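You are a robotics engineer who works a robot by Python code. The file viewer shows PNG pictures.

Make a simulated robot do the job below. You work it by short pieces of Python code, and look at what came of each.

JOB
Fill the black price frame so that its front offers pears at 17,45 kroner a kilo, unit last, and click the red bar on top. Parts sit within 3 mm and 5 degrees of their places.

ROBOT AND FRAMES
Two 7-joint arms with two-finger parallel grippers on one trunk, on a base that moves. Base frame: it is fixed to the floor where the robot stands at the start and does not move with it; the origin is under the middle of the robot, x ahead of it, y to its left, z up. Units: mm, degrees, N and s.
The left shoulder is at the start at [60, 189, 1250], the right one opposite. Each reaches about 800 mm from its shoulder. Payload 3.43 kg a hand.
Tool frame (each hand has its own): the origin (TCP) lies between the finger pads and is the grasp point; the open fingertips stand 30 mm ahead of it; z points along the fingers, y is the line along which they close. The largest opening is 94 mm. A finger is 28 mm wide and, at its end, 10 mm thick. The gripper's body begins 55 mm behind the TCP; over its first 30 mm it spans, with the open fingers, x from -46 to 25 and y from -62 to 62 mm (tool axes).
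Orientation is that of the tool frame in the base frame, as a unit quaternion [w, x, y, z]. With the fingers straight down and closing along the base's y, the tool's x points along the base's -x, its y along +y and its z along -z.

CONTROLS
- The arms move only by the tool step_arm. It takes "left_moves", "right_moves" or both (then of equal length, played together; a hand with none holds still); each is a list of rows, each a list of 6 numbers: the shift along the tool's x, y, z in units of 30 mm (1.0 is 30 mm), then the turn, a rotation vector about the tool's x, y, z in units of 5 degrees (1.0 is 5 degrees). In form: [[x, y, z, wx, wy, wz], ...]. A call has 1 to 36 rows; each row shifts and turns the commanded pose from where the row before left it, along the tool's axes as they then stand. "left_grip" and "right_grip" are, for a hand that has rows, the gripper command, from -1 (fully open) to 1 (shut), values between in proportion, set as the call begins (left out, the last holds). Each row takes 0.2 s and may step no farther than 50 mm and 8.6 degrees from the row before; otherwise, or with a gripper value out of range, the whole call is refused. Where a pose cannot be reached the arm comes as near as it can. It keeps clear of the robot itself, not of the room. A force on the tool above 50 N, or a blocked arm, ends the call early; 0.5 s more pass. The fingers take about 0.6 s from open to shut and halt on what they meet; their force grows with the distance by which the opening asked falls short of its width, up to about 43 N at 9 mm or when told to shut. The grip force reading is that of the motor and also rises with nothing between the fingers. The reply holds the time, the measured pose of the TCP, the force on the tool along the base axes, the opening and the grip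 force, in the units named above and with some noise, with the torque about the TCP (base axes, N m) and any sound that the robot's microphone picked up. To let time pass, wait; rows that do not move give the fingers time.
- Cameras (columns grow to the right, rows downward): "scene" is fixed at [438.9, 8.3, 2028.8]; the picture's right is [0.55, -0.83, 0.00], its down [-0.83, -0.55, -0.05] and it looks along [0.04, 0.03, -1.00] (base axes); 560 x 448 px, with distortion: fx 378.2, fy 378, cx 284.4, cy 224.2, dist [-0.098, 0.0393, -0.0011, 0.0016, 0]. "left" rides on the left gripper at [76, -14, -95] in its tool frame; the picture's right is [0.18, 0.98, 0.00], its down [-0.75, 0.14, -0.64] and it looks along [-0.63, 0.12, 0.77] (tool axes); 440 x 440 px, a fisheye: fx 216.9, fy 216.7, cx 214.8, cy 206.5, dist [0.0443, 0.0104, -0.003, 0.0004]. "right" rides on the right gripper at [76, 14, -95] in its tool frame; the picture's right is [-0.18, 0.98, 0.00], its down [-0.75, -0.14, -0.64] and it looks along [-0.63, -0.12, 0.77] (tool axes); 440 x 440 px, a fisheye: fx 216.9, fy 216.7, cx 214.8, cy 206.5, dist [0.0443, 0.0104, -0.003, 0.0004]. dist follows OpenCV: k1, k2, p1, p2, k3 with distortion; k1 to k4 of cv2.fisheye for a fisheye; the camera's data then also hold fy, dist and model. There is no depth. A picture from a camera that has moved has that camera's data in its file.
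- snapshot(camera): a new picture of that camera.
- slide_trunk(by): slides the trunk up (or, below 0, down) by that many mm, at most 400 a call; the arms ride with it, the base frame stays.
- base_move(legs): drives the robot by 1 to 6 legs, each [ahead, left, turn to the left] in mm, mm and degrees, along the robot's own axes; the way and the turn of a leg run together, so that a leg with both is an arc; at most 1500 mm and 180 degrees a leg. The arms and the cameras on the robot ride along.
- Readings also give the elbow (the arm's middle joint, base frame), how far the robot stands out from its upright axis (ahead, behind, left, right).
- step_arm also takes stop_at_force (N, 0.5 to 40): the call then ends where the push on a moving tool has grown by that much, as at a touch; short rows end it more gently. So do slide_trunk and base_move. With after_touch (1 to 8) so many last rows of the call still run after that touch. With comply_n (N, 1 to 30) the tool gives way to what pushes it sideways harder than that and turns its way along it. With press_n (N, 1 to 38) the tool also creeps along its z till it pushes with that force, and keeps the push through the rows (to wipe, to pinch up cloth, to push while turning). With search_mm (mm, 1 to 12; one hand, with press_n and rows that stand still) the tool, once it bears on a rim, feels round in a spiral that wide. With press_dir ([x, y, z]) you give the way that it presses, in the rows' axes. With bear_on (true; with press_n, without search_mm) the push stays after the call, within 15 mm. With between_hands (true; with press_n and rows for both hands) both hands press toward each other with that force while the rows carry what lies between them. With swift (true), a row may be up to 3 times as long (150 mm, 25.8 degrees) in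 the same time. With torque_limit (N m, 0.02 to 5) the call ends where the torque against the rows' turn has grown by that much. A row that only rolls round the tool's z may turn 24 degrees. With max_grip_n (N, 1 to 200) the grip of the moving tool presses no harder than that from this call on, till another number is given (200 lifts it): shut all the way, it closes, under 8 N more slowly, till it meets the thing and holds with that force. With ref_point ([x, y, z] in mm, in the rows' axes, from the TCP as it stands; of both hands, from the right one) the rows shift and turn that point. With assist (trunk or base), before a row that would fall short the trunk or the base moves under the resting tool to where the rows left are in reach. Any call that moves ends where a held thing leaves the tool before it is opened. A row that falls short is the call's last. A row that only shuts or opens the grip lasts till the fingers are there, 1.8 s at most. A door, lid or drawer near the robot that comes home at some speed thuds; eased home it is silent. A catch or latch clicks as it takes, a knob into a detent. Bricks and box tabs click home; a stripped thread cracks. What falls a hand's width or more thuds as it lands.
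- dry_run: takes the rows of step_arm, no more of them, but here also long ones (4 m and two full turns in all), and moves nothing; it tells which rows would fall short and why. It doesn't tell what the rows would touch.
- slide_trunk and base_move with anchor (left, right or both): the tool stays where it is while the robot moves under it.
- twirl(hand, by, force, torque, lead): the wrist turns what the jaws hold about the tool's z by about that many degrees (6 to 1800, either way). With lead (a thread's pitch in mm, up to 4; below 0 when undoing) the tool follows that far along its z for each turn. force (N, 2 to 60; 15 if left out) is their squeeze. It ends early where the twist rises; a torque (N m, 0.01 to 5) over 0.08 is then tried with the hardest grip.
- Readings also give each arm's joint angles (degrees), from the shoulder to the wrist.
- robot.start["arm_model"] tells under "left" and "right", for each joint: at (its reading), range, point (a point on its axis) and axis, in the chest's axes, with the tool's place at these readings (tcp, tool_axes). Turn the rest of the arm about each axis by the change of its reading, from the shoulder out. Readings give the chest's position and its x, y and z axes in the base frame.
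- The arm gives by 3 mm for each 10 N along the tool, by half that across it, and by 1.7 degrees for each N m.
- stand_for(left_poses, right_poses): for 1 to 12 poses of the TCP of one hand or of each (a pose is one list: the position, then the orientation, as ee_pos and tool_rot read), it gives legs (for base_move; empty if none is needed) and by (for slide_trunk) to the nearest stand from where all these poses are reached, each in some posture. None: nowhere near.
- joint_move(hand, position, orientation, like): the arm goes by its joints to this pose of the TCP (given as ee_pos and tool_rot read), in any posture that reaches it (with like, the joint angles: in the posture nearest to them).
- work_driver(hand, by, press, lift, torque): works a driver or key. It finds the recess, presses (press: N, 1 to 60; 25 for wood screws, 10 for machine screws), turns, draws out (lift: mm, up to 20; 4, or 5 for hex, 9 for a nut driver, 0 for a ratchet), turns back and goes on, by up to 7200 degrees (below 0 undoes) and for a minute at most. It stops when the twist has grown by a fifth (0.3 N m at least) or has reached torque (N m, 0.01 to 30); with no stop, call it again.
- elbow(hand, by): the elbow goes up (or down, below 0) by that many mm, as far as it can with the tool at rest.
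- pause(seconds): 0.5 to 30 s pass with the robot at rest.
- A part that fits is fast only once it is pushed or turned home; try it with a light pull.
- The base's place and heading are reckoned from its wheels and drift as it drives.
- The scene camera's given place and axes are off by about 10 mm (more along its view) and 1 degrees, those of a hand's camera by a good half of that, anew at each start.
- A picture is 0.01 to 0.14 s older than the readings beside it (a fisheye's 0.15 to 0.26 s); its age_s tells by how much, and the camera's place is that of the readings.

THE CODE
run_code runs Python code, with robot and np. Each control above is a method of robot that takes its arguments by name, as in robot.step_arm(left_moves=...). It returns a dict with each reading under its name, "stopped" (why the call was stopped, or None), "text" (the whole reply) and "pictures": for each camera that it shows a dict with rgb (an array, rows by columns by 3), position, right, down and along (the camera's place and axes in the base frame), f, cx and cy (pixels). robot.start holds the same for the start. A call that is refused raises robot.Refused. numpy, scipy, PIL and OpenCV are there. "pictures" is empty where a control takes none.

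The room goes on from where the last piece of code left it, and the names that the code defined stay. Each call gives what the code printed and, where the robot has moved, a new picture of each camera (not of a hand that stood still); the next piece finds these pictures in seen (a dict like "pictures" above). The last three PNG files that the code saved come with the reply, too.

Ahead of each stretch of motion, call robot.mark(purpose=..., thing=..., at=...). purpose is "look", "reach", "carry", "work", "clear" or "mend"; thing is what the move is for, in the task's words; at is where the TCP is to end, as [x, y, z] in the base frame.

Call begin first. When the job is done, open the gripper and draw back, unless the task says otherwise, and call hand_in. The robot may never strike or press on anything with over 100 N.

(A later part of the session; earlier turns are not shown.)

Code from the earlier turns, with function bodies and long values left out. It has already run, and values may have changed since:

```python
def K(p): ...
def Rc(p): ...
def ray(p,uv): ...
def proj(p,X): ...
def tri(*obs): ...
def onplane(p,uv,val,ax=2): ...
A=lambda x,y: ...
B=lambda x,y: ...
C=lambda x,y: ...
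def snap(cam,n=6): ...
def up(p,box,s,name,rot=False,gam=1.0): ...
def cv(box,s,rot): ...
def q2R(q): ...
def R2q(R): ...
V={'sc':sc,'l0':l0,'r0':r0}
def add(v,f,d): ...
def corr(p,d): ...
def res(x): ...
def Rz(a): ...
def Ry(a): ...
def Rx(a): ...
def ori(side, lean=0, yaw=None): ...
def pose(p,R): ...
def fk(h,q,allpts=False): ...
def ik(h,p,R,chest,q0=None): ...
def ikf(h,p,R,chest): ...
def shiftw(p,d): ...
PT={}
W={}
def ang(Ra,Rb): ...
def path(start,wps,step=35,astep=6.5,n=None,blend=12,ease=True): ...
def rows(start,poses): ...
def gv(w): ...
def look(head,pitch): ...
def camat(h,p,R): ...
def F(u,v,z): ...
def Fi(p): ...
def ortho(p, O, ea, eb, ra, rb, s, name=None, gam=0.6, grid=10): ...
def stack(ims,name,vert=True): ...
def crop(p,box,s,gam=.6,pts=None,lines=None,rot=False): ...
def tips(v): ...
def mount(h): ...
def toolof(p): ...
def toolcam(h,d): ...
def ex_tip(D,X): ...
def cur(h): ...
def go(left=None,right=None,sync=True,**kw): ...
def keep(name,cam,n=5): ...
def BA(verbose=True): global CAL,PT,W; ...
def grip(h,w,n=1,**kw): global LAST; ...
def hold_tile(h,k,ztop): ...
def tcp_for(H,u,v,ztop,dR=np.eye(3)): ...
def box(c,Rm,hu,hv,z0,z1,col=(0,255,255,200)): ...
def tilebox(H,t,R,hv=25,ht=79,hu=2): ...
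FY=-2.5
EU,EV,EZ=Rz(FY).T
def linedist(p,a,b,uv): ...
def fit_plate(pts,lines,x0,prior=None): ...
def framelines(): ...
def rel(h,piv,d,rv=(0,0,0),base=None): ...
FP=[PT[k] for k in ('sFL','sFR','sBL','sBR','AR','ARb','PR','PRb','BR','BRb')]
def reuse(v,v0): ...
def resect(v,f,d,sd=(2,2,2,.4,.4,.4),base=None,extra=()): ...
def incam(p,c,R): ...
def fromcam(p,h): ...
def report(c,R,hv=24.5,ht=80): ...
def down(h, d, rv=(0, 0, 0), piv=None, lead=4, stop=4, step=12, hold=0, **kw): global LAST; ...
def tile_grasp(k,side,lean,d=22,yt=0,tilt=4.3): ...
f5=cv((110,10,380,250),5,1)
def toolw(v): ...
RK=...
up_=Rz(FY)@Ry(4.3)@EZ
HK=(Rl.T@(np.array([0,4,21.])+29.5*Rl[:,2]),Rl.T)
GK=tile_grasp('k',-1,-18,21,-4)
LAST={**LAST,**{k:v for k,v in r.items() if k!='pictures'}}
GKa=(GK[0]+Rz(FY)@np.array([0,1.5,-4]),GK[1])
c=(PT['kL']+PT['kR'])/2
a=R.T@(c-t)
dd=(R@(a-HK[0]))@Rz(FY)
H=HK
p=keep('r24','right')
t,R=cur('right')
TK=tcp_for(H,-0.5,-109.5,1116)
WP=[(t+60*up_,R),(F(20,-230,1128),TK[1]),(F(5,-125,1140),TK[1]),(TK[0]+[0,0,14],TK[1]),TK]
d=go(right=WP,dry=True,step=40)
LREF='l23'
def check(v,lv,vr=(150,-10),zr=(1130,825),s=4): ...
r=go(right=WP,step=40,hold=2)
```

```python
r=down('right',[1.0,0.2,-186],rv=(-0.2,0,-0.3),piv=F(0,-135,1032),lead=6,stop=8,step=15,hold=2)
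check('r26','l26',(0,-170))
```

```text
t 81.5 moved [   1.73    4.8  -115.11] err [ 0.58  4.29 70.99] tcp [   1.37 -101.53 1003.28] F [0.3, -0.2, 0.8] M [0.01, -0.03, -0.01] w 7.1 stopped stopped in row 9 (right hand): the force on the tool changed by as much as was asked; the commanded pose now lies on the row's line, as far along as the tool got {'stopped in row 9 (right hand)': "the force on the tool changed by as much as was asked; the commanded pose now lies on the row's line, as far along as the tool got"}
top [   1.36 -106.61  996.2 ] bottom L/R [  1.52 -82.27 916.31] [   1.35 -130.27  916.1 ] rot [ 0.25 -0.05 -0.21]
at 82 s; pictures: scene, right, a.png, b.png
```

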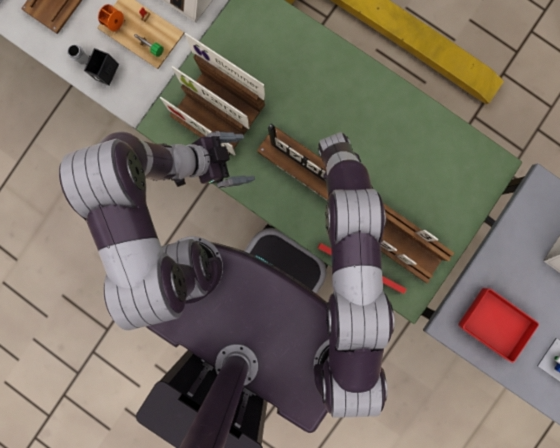

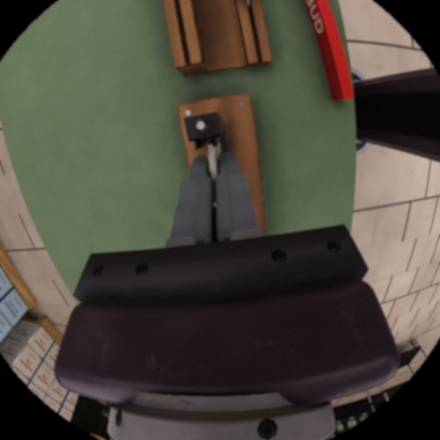

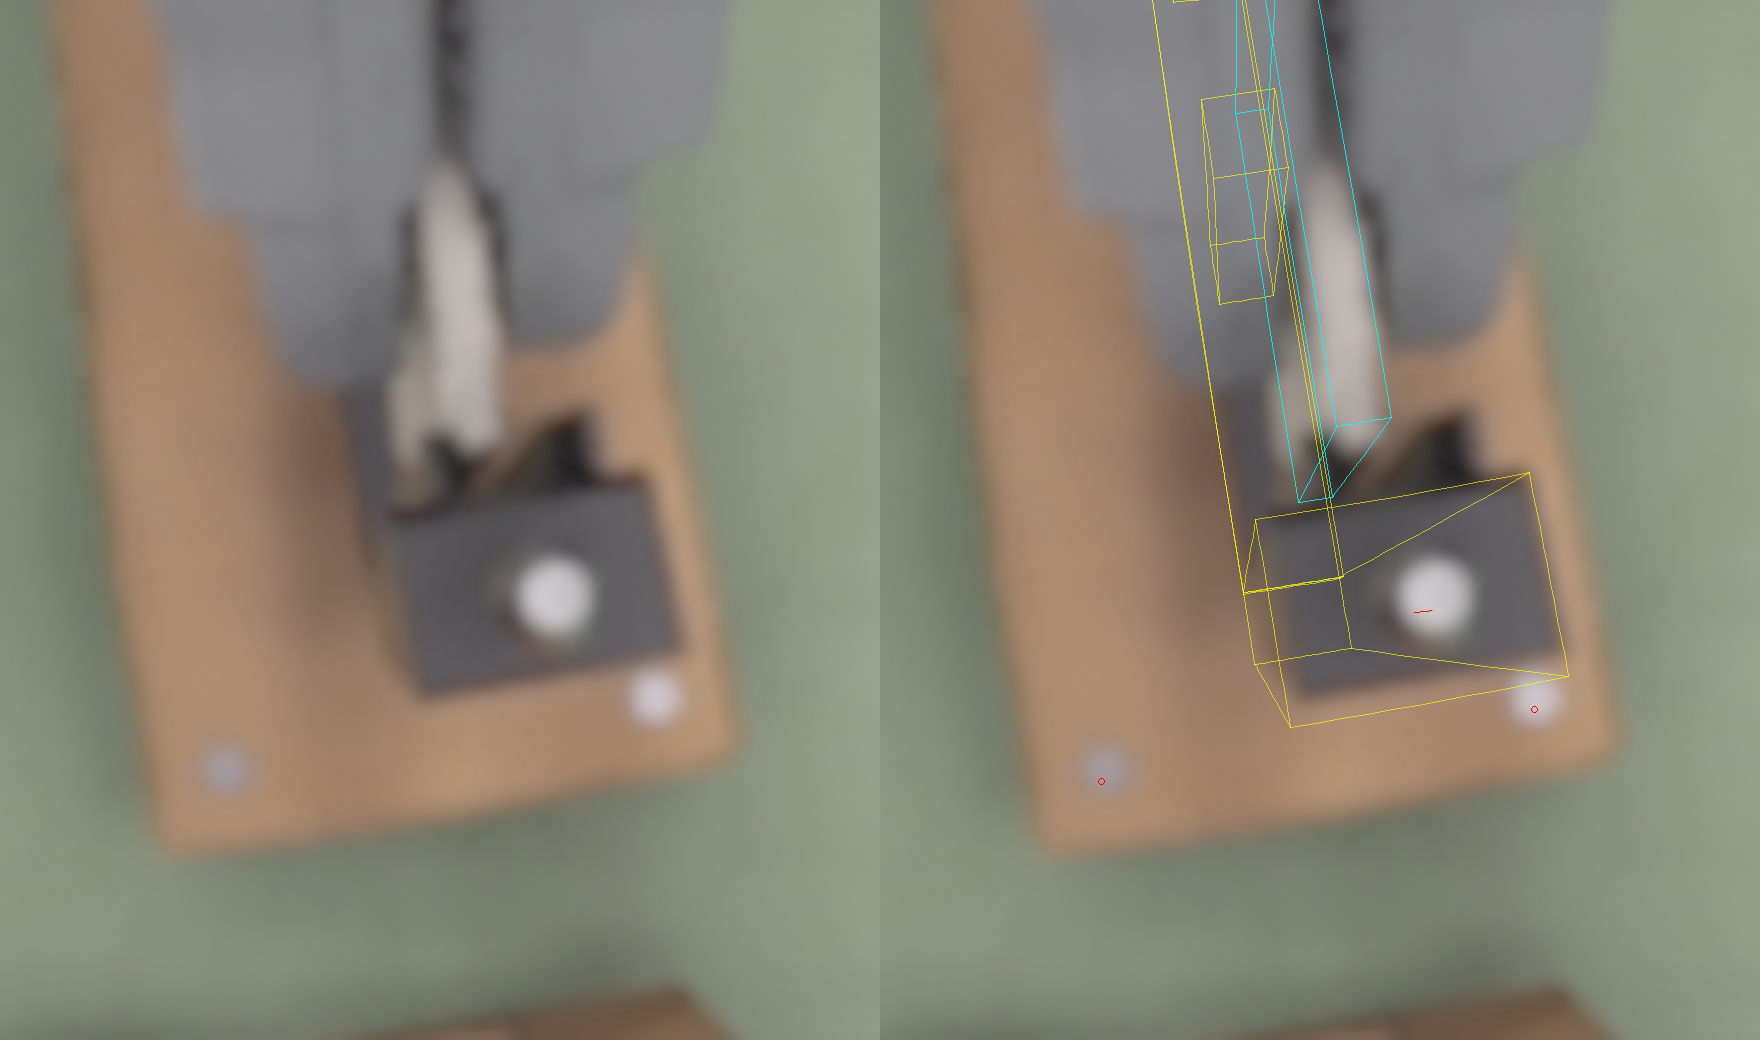

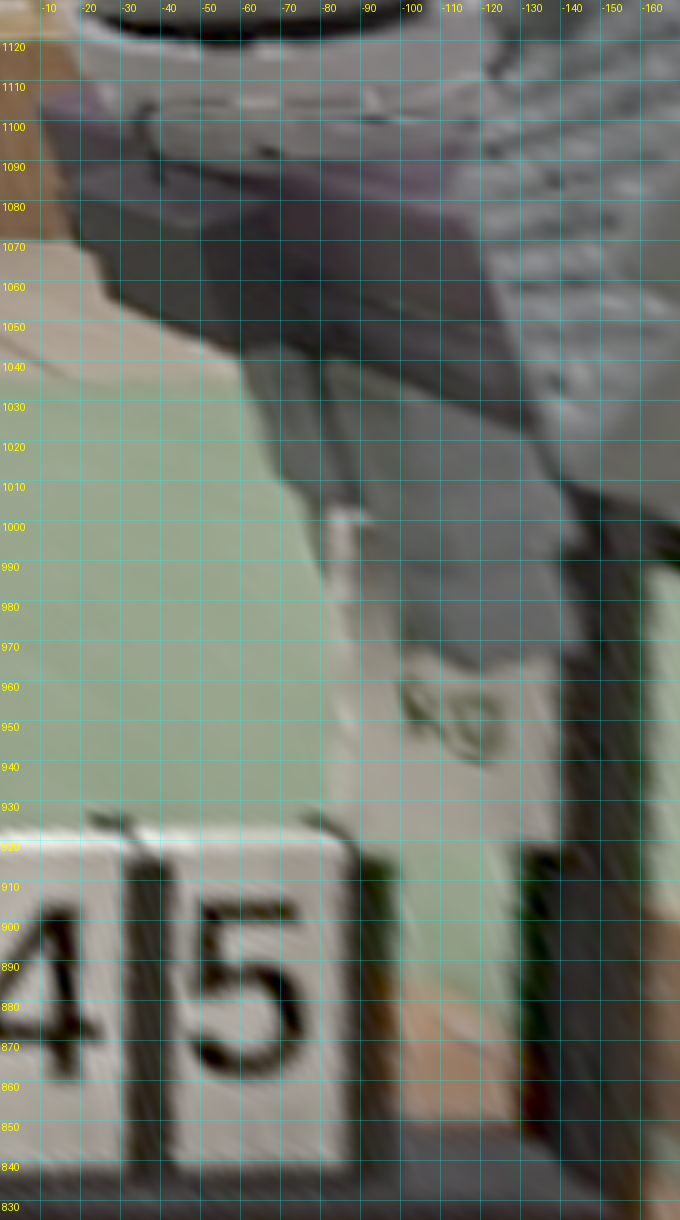

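```python
f8=cv((160,70,270,200),8,1)
PT['pinR']=F(-0.2,-144.7,1030)
for v,d in (('r25',{'sFR':(264,716),'sBR':(573,668),'pinR':(442,593)}),('r26',{'sFR':(224,769),'sBR':(656,697),'pinR':(555,596)})):
    resect(v,f8,d); t,R=toolw(v); report(t+R@H[0],R@H[1],24); print('cam',Fi(W[v]['position']))
print('post top corners',[Fi(onplane(W['r26'],f8(*a),1021)) for a in ((390,523),(650,482),(686,655),(420,703))])
p=keep('r26b','right',12); W['r26b']=reuse('r26b','r26')
stack([crop(W[v],(190,110,235,185),18,.55,rot=True) for v in ('r25','r26b')],'a.png',False)
stack([ortho(W['r26b'],F(0,0,z),EU,EV,(-12,12),(-105,-152),20,None,.5,grid=5) for z in (1017,999,920)]+[ortho(W['r25'],F(0,0,1114),EU,EV,(-12,12),(-105,-152),20,None,.5,grid=5)],'b.png',False)
crop(W['l26'],(120,60,220,180),11,.6,rot=True).save('c.png')
```

```text
r25 resect [-1.25  2.42  0.09  0.32  0.15  0.11] world shift [1.55 2.05 0.9 ] res [ 0.1 -0.1 -0.  -0.1 -0.1  0.1]
top [   0.77 -109.98 1111.98] bottom L/R [   0.37  -86.01 1031.97] [   0.58 -134.01 1031.99] rot [-0.02  0.21  0.25]
cam [  -9.85 -146.75 1236.91]
r26 resect [ 0.2  -0.4  -0.43  0.28  0.02  0.01] world shift [-0.3  -0.49  0.23] res [ 0. -0. -0. -0.  0.  0.]
top [   0.93 -107.7   996.24] bottom L/R [  0.99 -83.73 916.23] [   0.81 -131.73  916.25] rot [-0.02  0.02 -0.22]
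cam [ -10.41 -144.36 1121.14]
post top corners [array([  -7.67, -139.06, 1021.  ]), array([   7.38, -139.3 , 1021.  ]), array([   7.53, -149.46, 1021.  ]), array([  -7.68, -149.4 , 1021.  ])]
at 82 s; pictures: a.png, b.png, c.png
```

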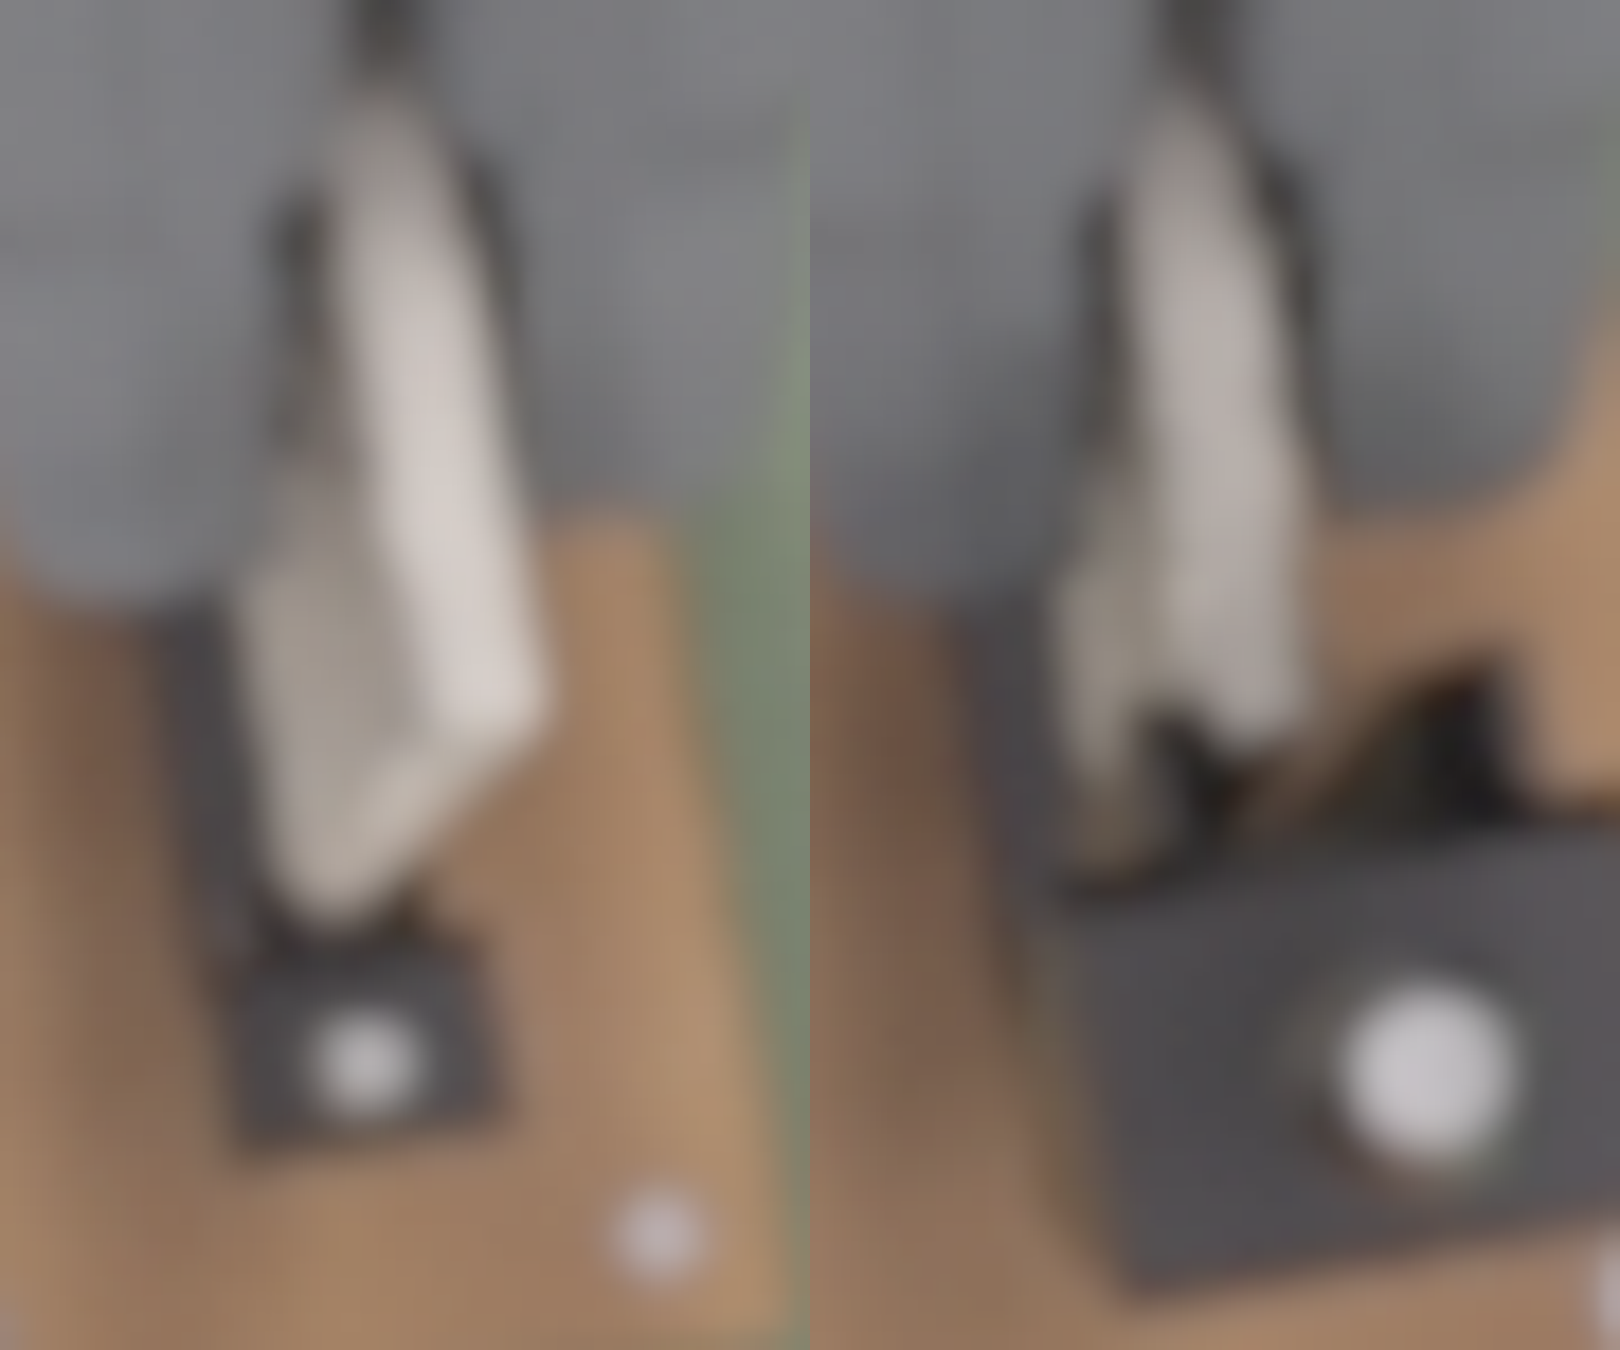

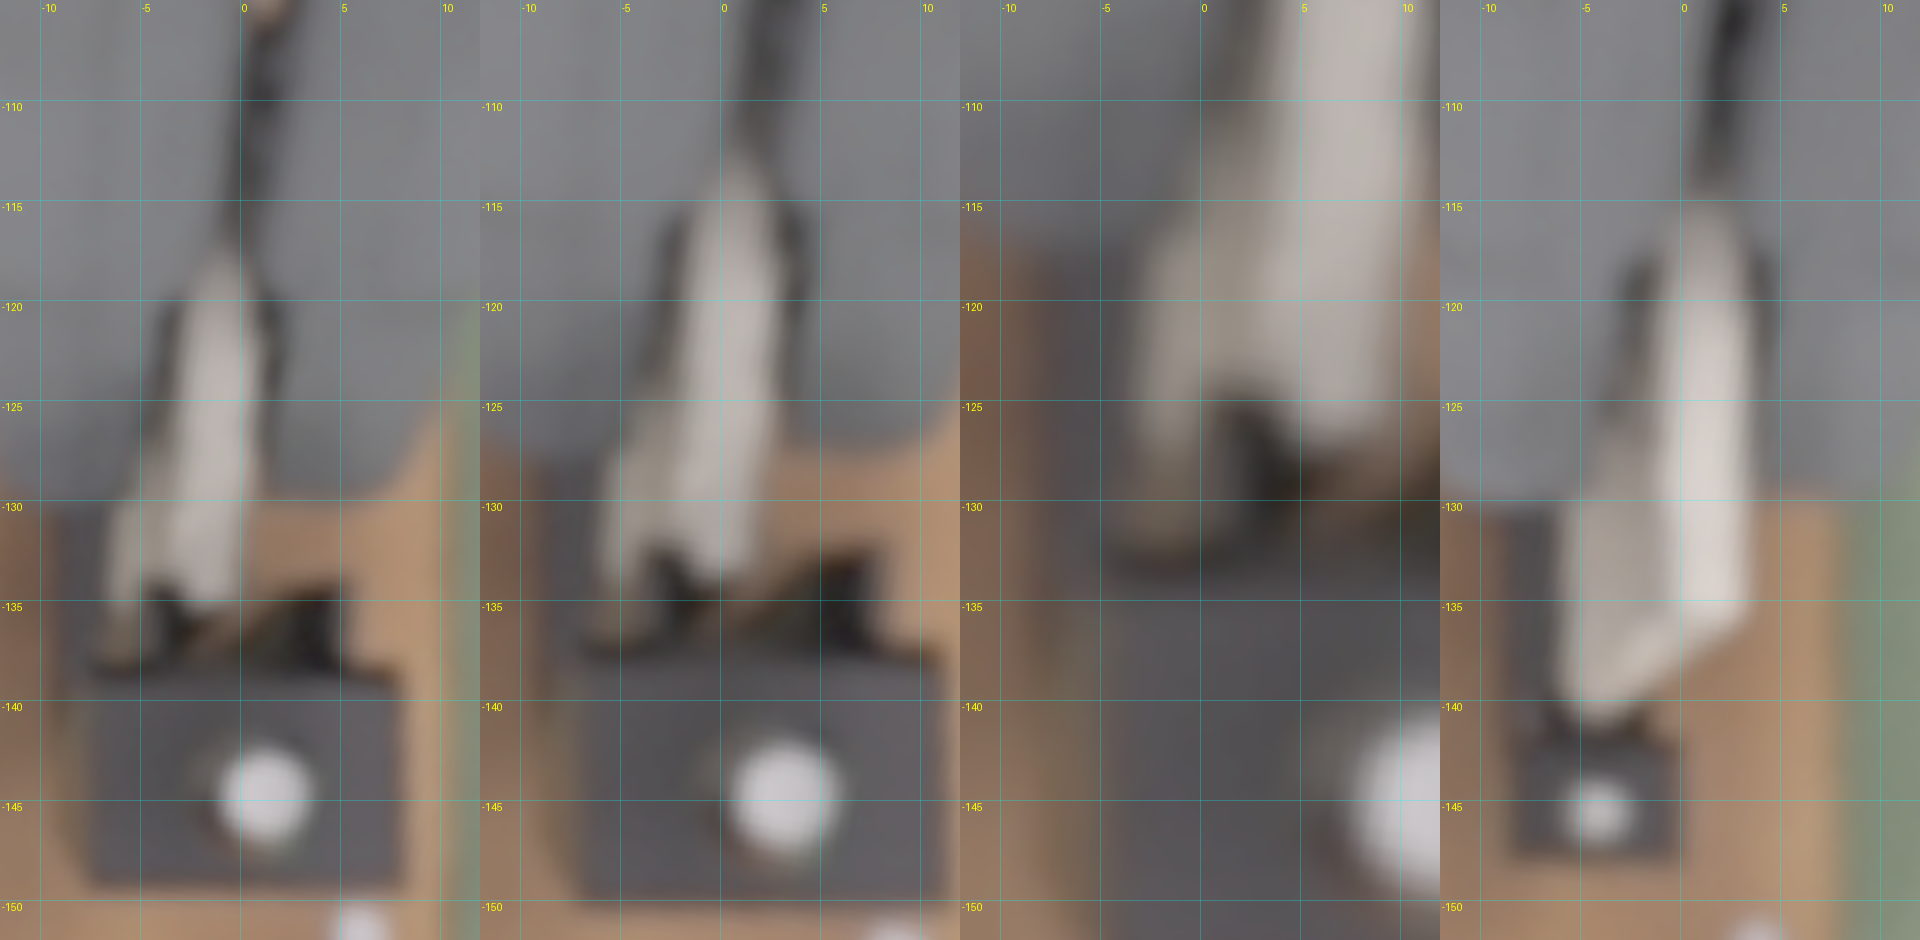

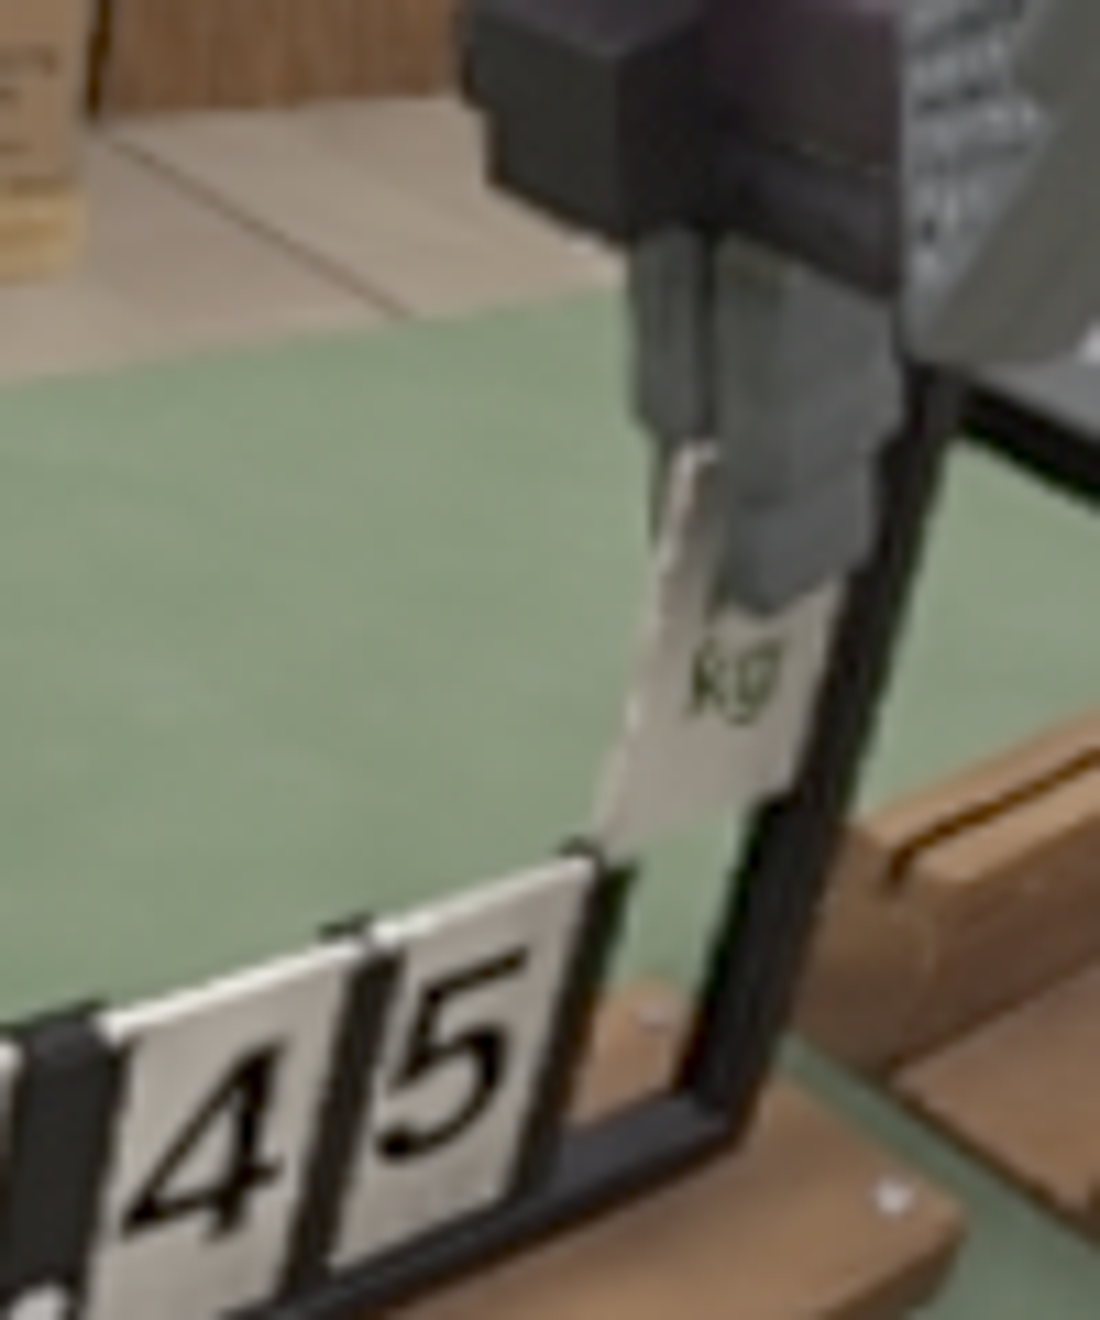

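```python
robot.mark(purpose='mend',thing='unit tile pr. kg',at=F(1,-104.7,1006).tolist())
r=down('right',[0,-3.2,2.5],lead=0,stop=4,hold=2)
p=keep('r27','right',8); q=keep('l27','left'); W['l27']=reuse('l27',LREF)
stack([crop(W[v],(190,110,235,185),18,.55,rot=True) for v in ('r25','r27')],'a.png',False)
crop(p,(160,70,270,200),8,.5,rot=True).save('b.png')
crop(W['l27'],(120,60,220,180),11,.6,rot=True).save('c.png')
```

```text
t 82.3 moved [-0.17 -3.86  3.83] err [-0.17 -0.66  1.33] tcp [   1.21 -105.39 1007.11] F [-0.5, 0.4, 0.1] M [-0.03, 0.01, -0.02] w 7.1 stopped None {'left_mean force': [-0.22, 0.01, -0.16], 'right_mean force': [-1.05, -0.02, -0.45]}
at 82 s; pictures: scene, right, a.png, b.png, c.png
```

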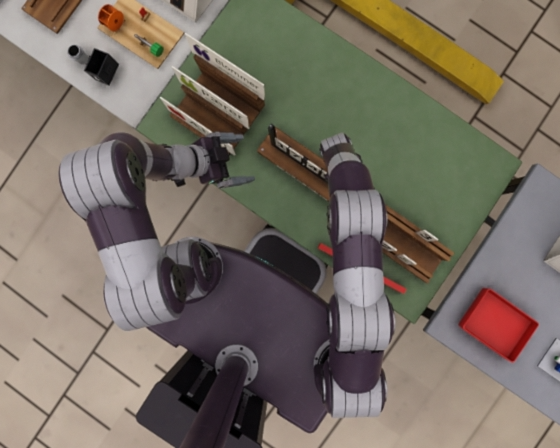

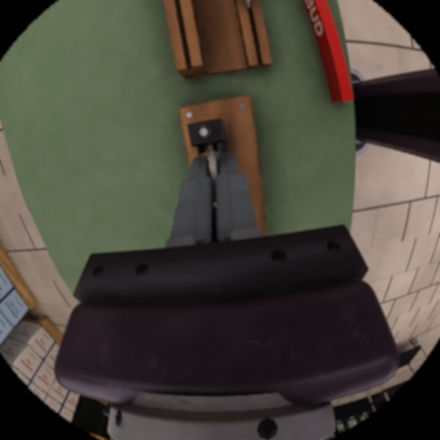

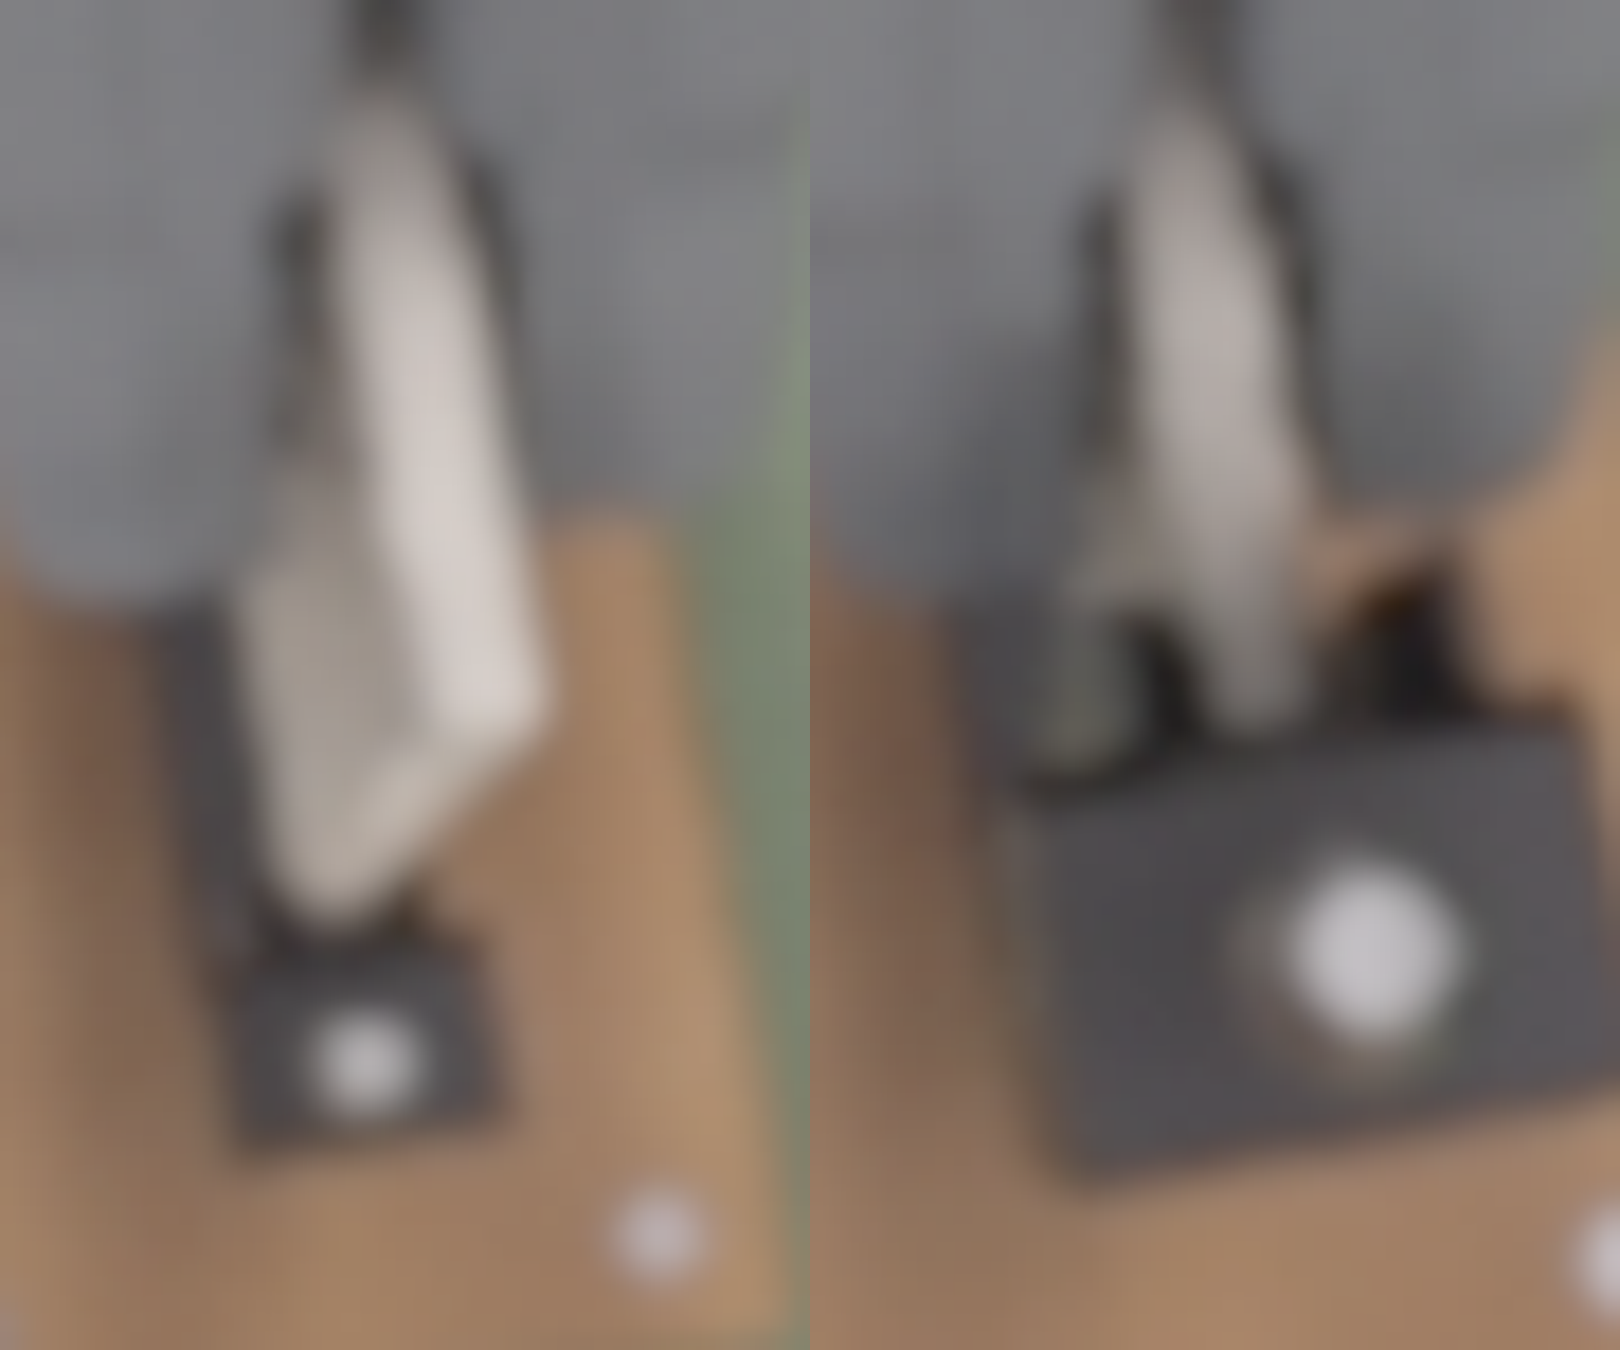

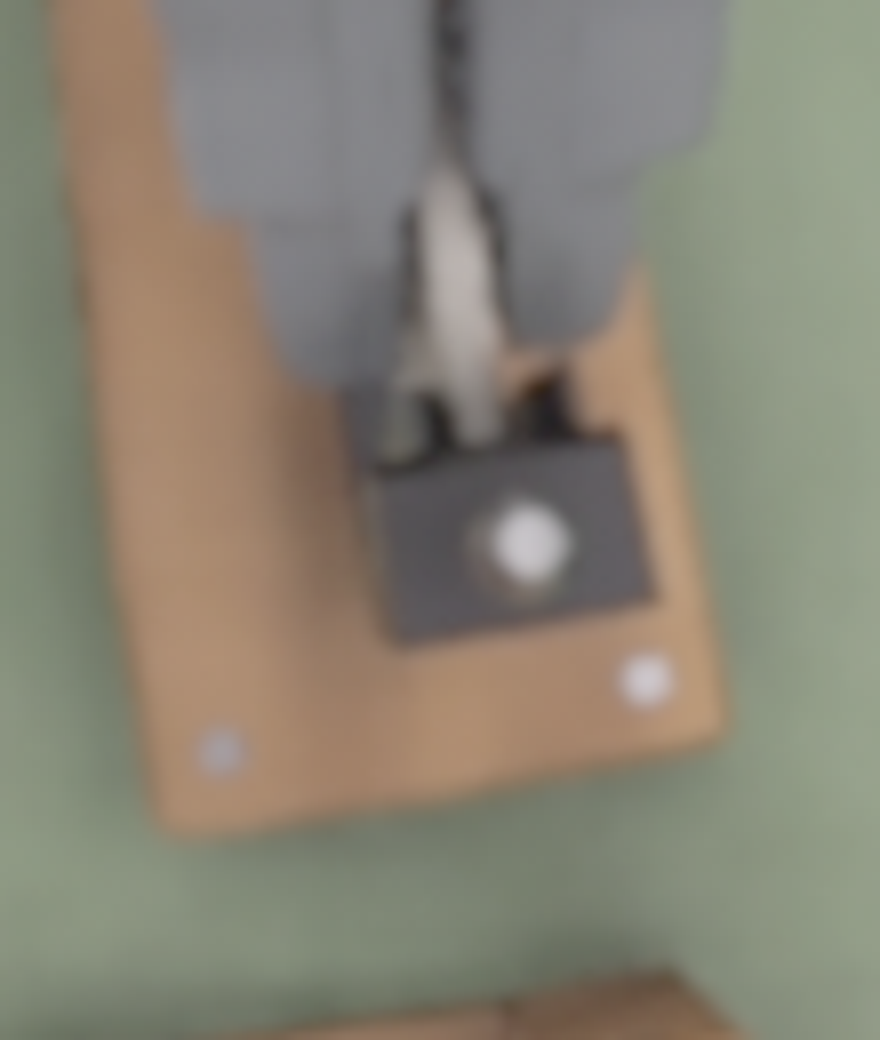

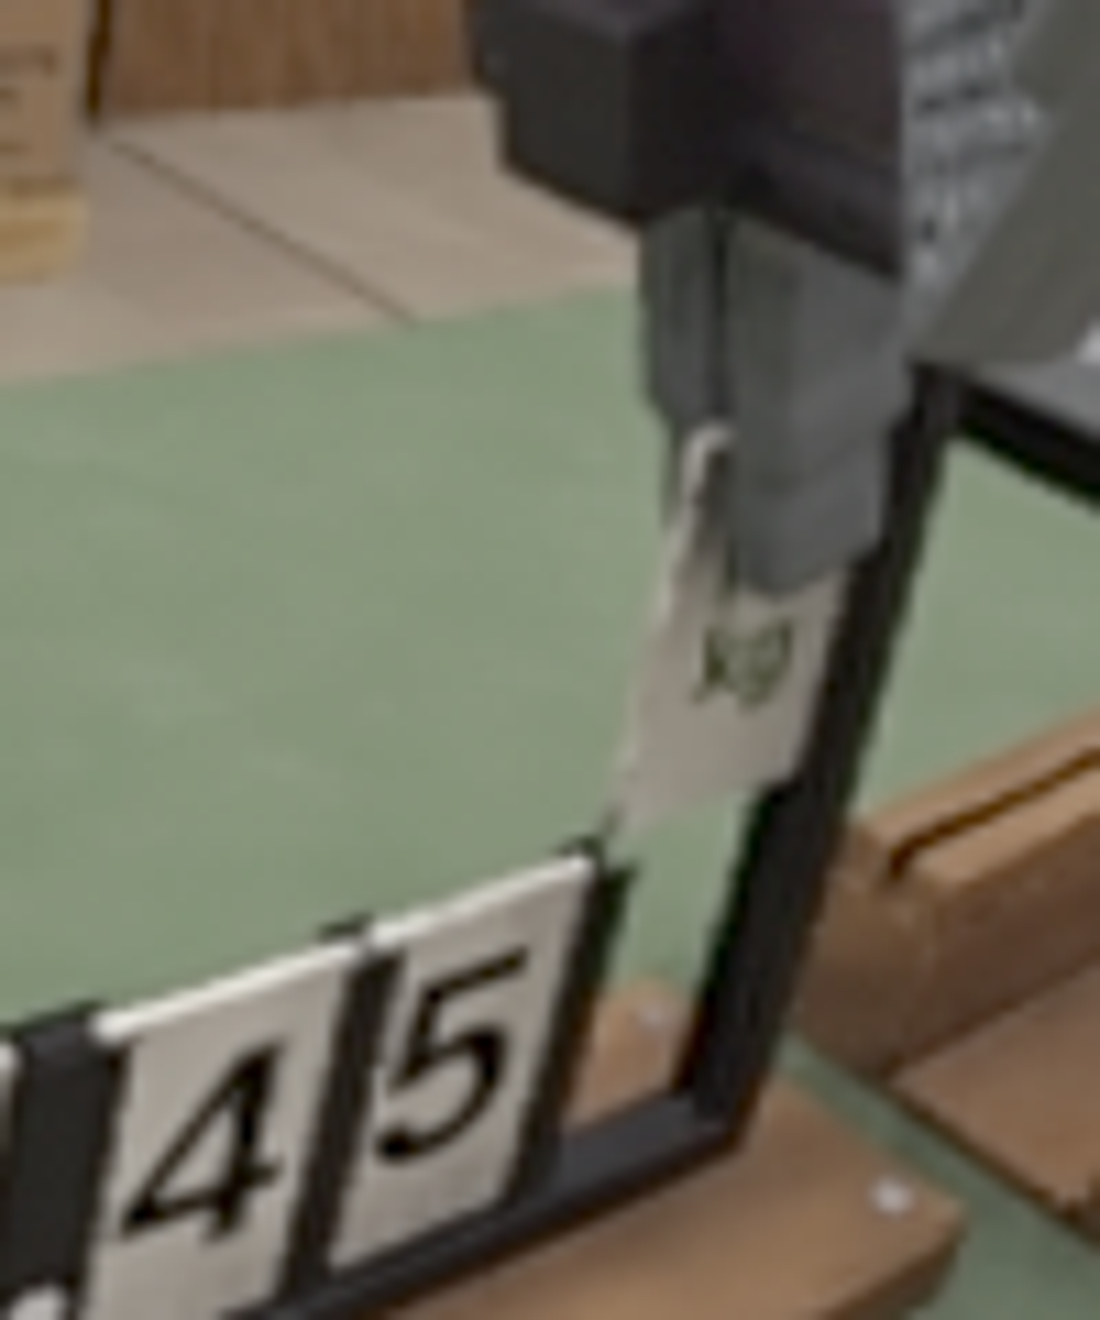

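```python
robot.mark(purpose='carry',thing='unit tile pr. kg',at=F(0,-105,930).tolist())
r=down('right',[-0.8,0,-77],rv=(0,0,1.2),piv=F(0.5,-135,960),lead=1,stop=8,step=15,hold=2)
p=keep('r28','right'); q=keep('l28','left'); W['l28']=reuse('l28',LREF)
crop(p,(60,40,330,250),5,.5,rot=True).save('b.png')
crop(W['l28'],(120,40,240,180),9,.6,rot=True).save('c.png')
```

```text
t 86.2 moved [ -2.09  -0.56 -79.86] err [-0.67 -0.57 -2.86] tcp [  -0.88 -105.95  927.25] F [0.6, 0.1, -0.7] M [0.01, -0.01, 0.0] w 7.1 stopped None {'left_mean force': [-0.18, 0.41, -0.08], 'right_mean force': [0.48, 0.11, -0.08]}
at 86 s; pictures: scene, right, b.png, c.png
```

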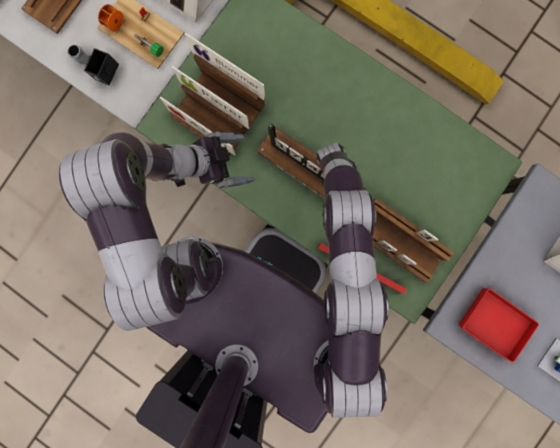

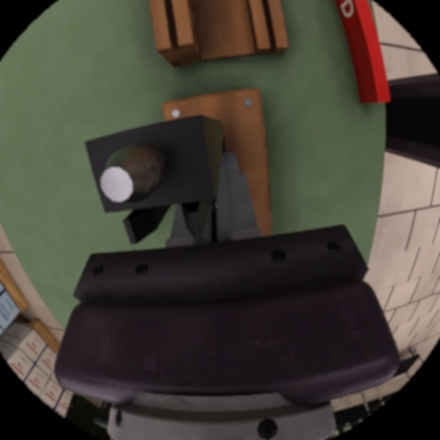

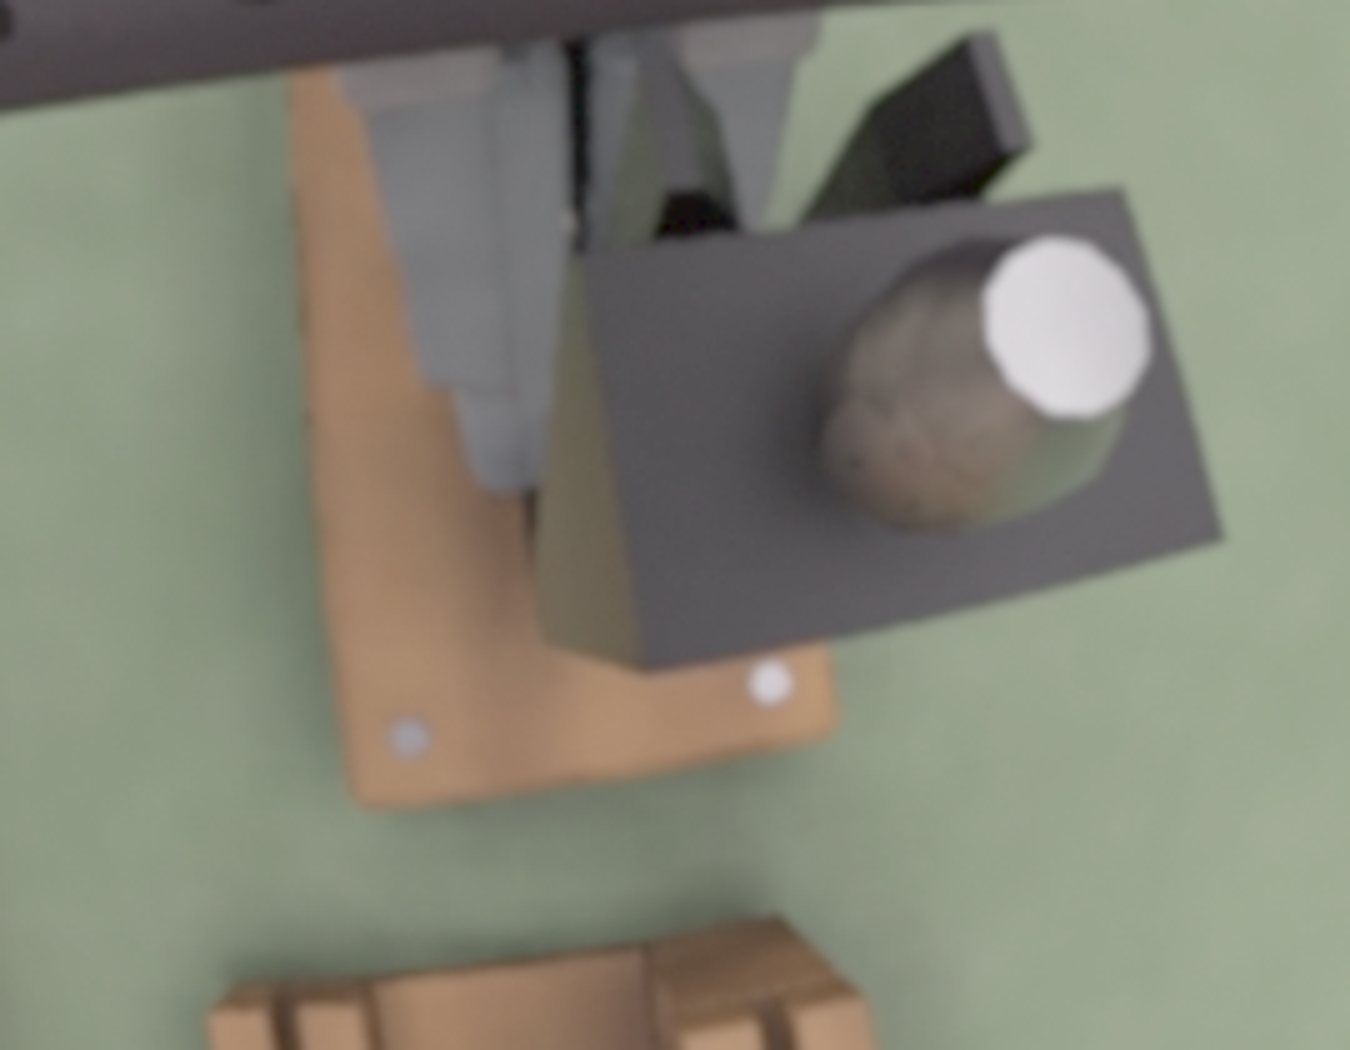

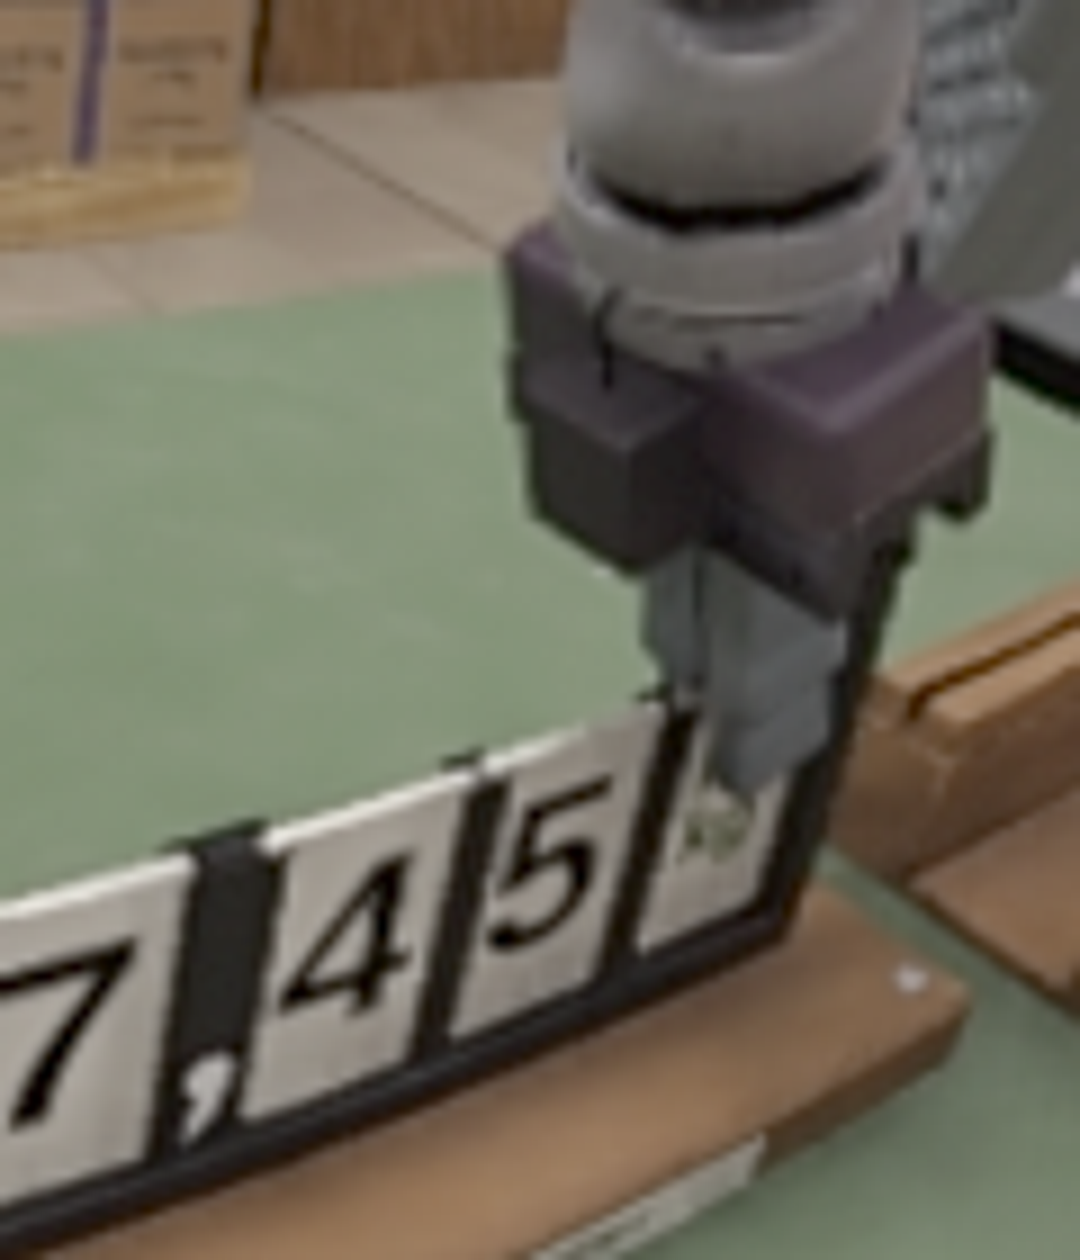

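```python
t,R=cur('right')
RW=(F(-15,-235,1085),ori(-1,28))
WR=[(t+Rz(FY)@np.array([0,14,70]),R),(F(-5,-100,1088),ori(-1,-8)),RW]
Rp=Rz(FY)@Ry(4.1); RC=Rp@ori(1,-10,0)
ctop=F(Fi(PT['PR'])[0],Fi(PT['PR'])[1]+137.8,959.5); print(Fi(ctop),Fi(PT['PL']))
GC=(ctop+20*EV-24*Rp[:,2]-29.5*RC[:,2],RC); print(Fi(GC[0]))
WL=[(GC[0]+105*Rp[:,2],RC),(GC[0]+55*Rp[:,2],RC)]
d=go(left=WL,right=WR,dry=True,step=35)
if 'every row' in d['text']:
    robot.mark(purpose='clear',thing='unit tile pr. kg',at=RW[0].tolist())
    grip('right',52)
    robot.mark(purpose='reach',thing='pear card',at=GC[0].tolist())
    r=go(left=WL,right=WR,step=35,hold=2)
    p=keep('r29','right'); q=keep('l29','left')
    CK=[PT[k] for k in ('AL','AR','ARb','PL','PR','PRb','BR','BRb','sFL','sBL','pinL')]
    crop(q,(30,0,400,270),4.5,.8,pts=CK,rot=True).save('a.png')
    crop(p,(130,50,310,250),6,.6,pts=[PT[k] for k in ('sFR','sBR','pinR','pinL')],rot=True).save('b.png')
```

```text
[ -2.19 368.99 959.5 ] [ -2.89 506.99 959.45]
[ -1.83 383.87 964.54]
14 rows: every row is in reach
t 87.0 w 51.4 0.1 F [0.3, 0.3, 0.4] M [0.01, 0.01, -0.01] None {'left_mean force': [0.39, 0.03, 0.08], 'right_mean force': [0.16, -0.11, -0.13]}
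left t 90.8 pos [ 675.77  453.79 1019.58] err [ 0.13 -0.92  0.18] rot err [ 0.07 -0.03  0.07] F [-0.5, 0.0, -0.3] M [0.0, 0.01, 0.01] w 93.9 0.0 q [33.4, 60.4, 24.3, 57.2, -17.9, 36.6, -111.7]
right t 90.8 pos [ 632.48 -163.08 1083.69] err [ 0.91 -0.26 -1.31] rot err [-0.1  -0.34  0.2 ] F [0.5, 0.1, -0.4] M [0.03, -0.03, -0.01] w 51.4 0.1 q [4.8, 24.3, 51.2, 84.0, 55.5, 34.7, -143.1]
stopped None {'left_mean force': [-0.05, 0.13, -0.03], 'right_mean force': [0.14, 0.06, 0.04], "left joints allow a turn about the tool's z of": [60.0, -280.0], "right joints allow a turn about the tool's z of": [330.0, -50.0]} chest [215.4, -39.0, 1355.6]
at 91 s; pictures: scene, right, left, a.png, b.png
```

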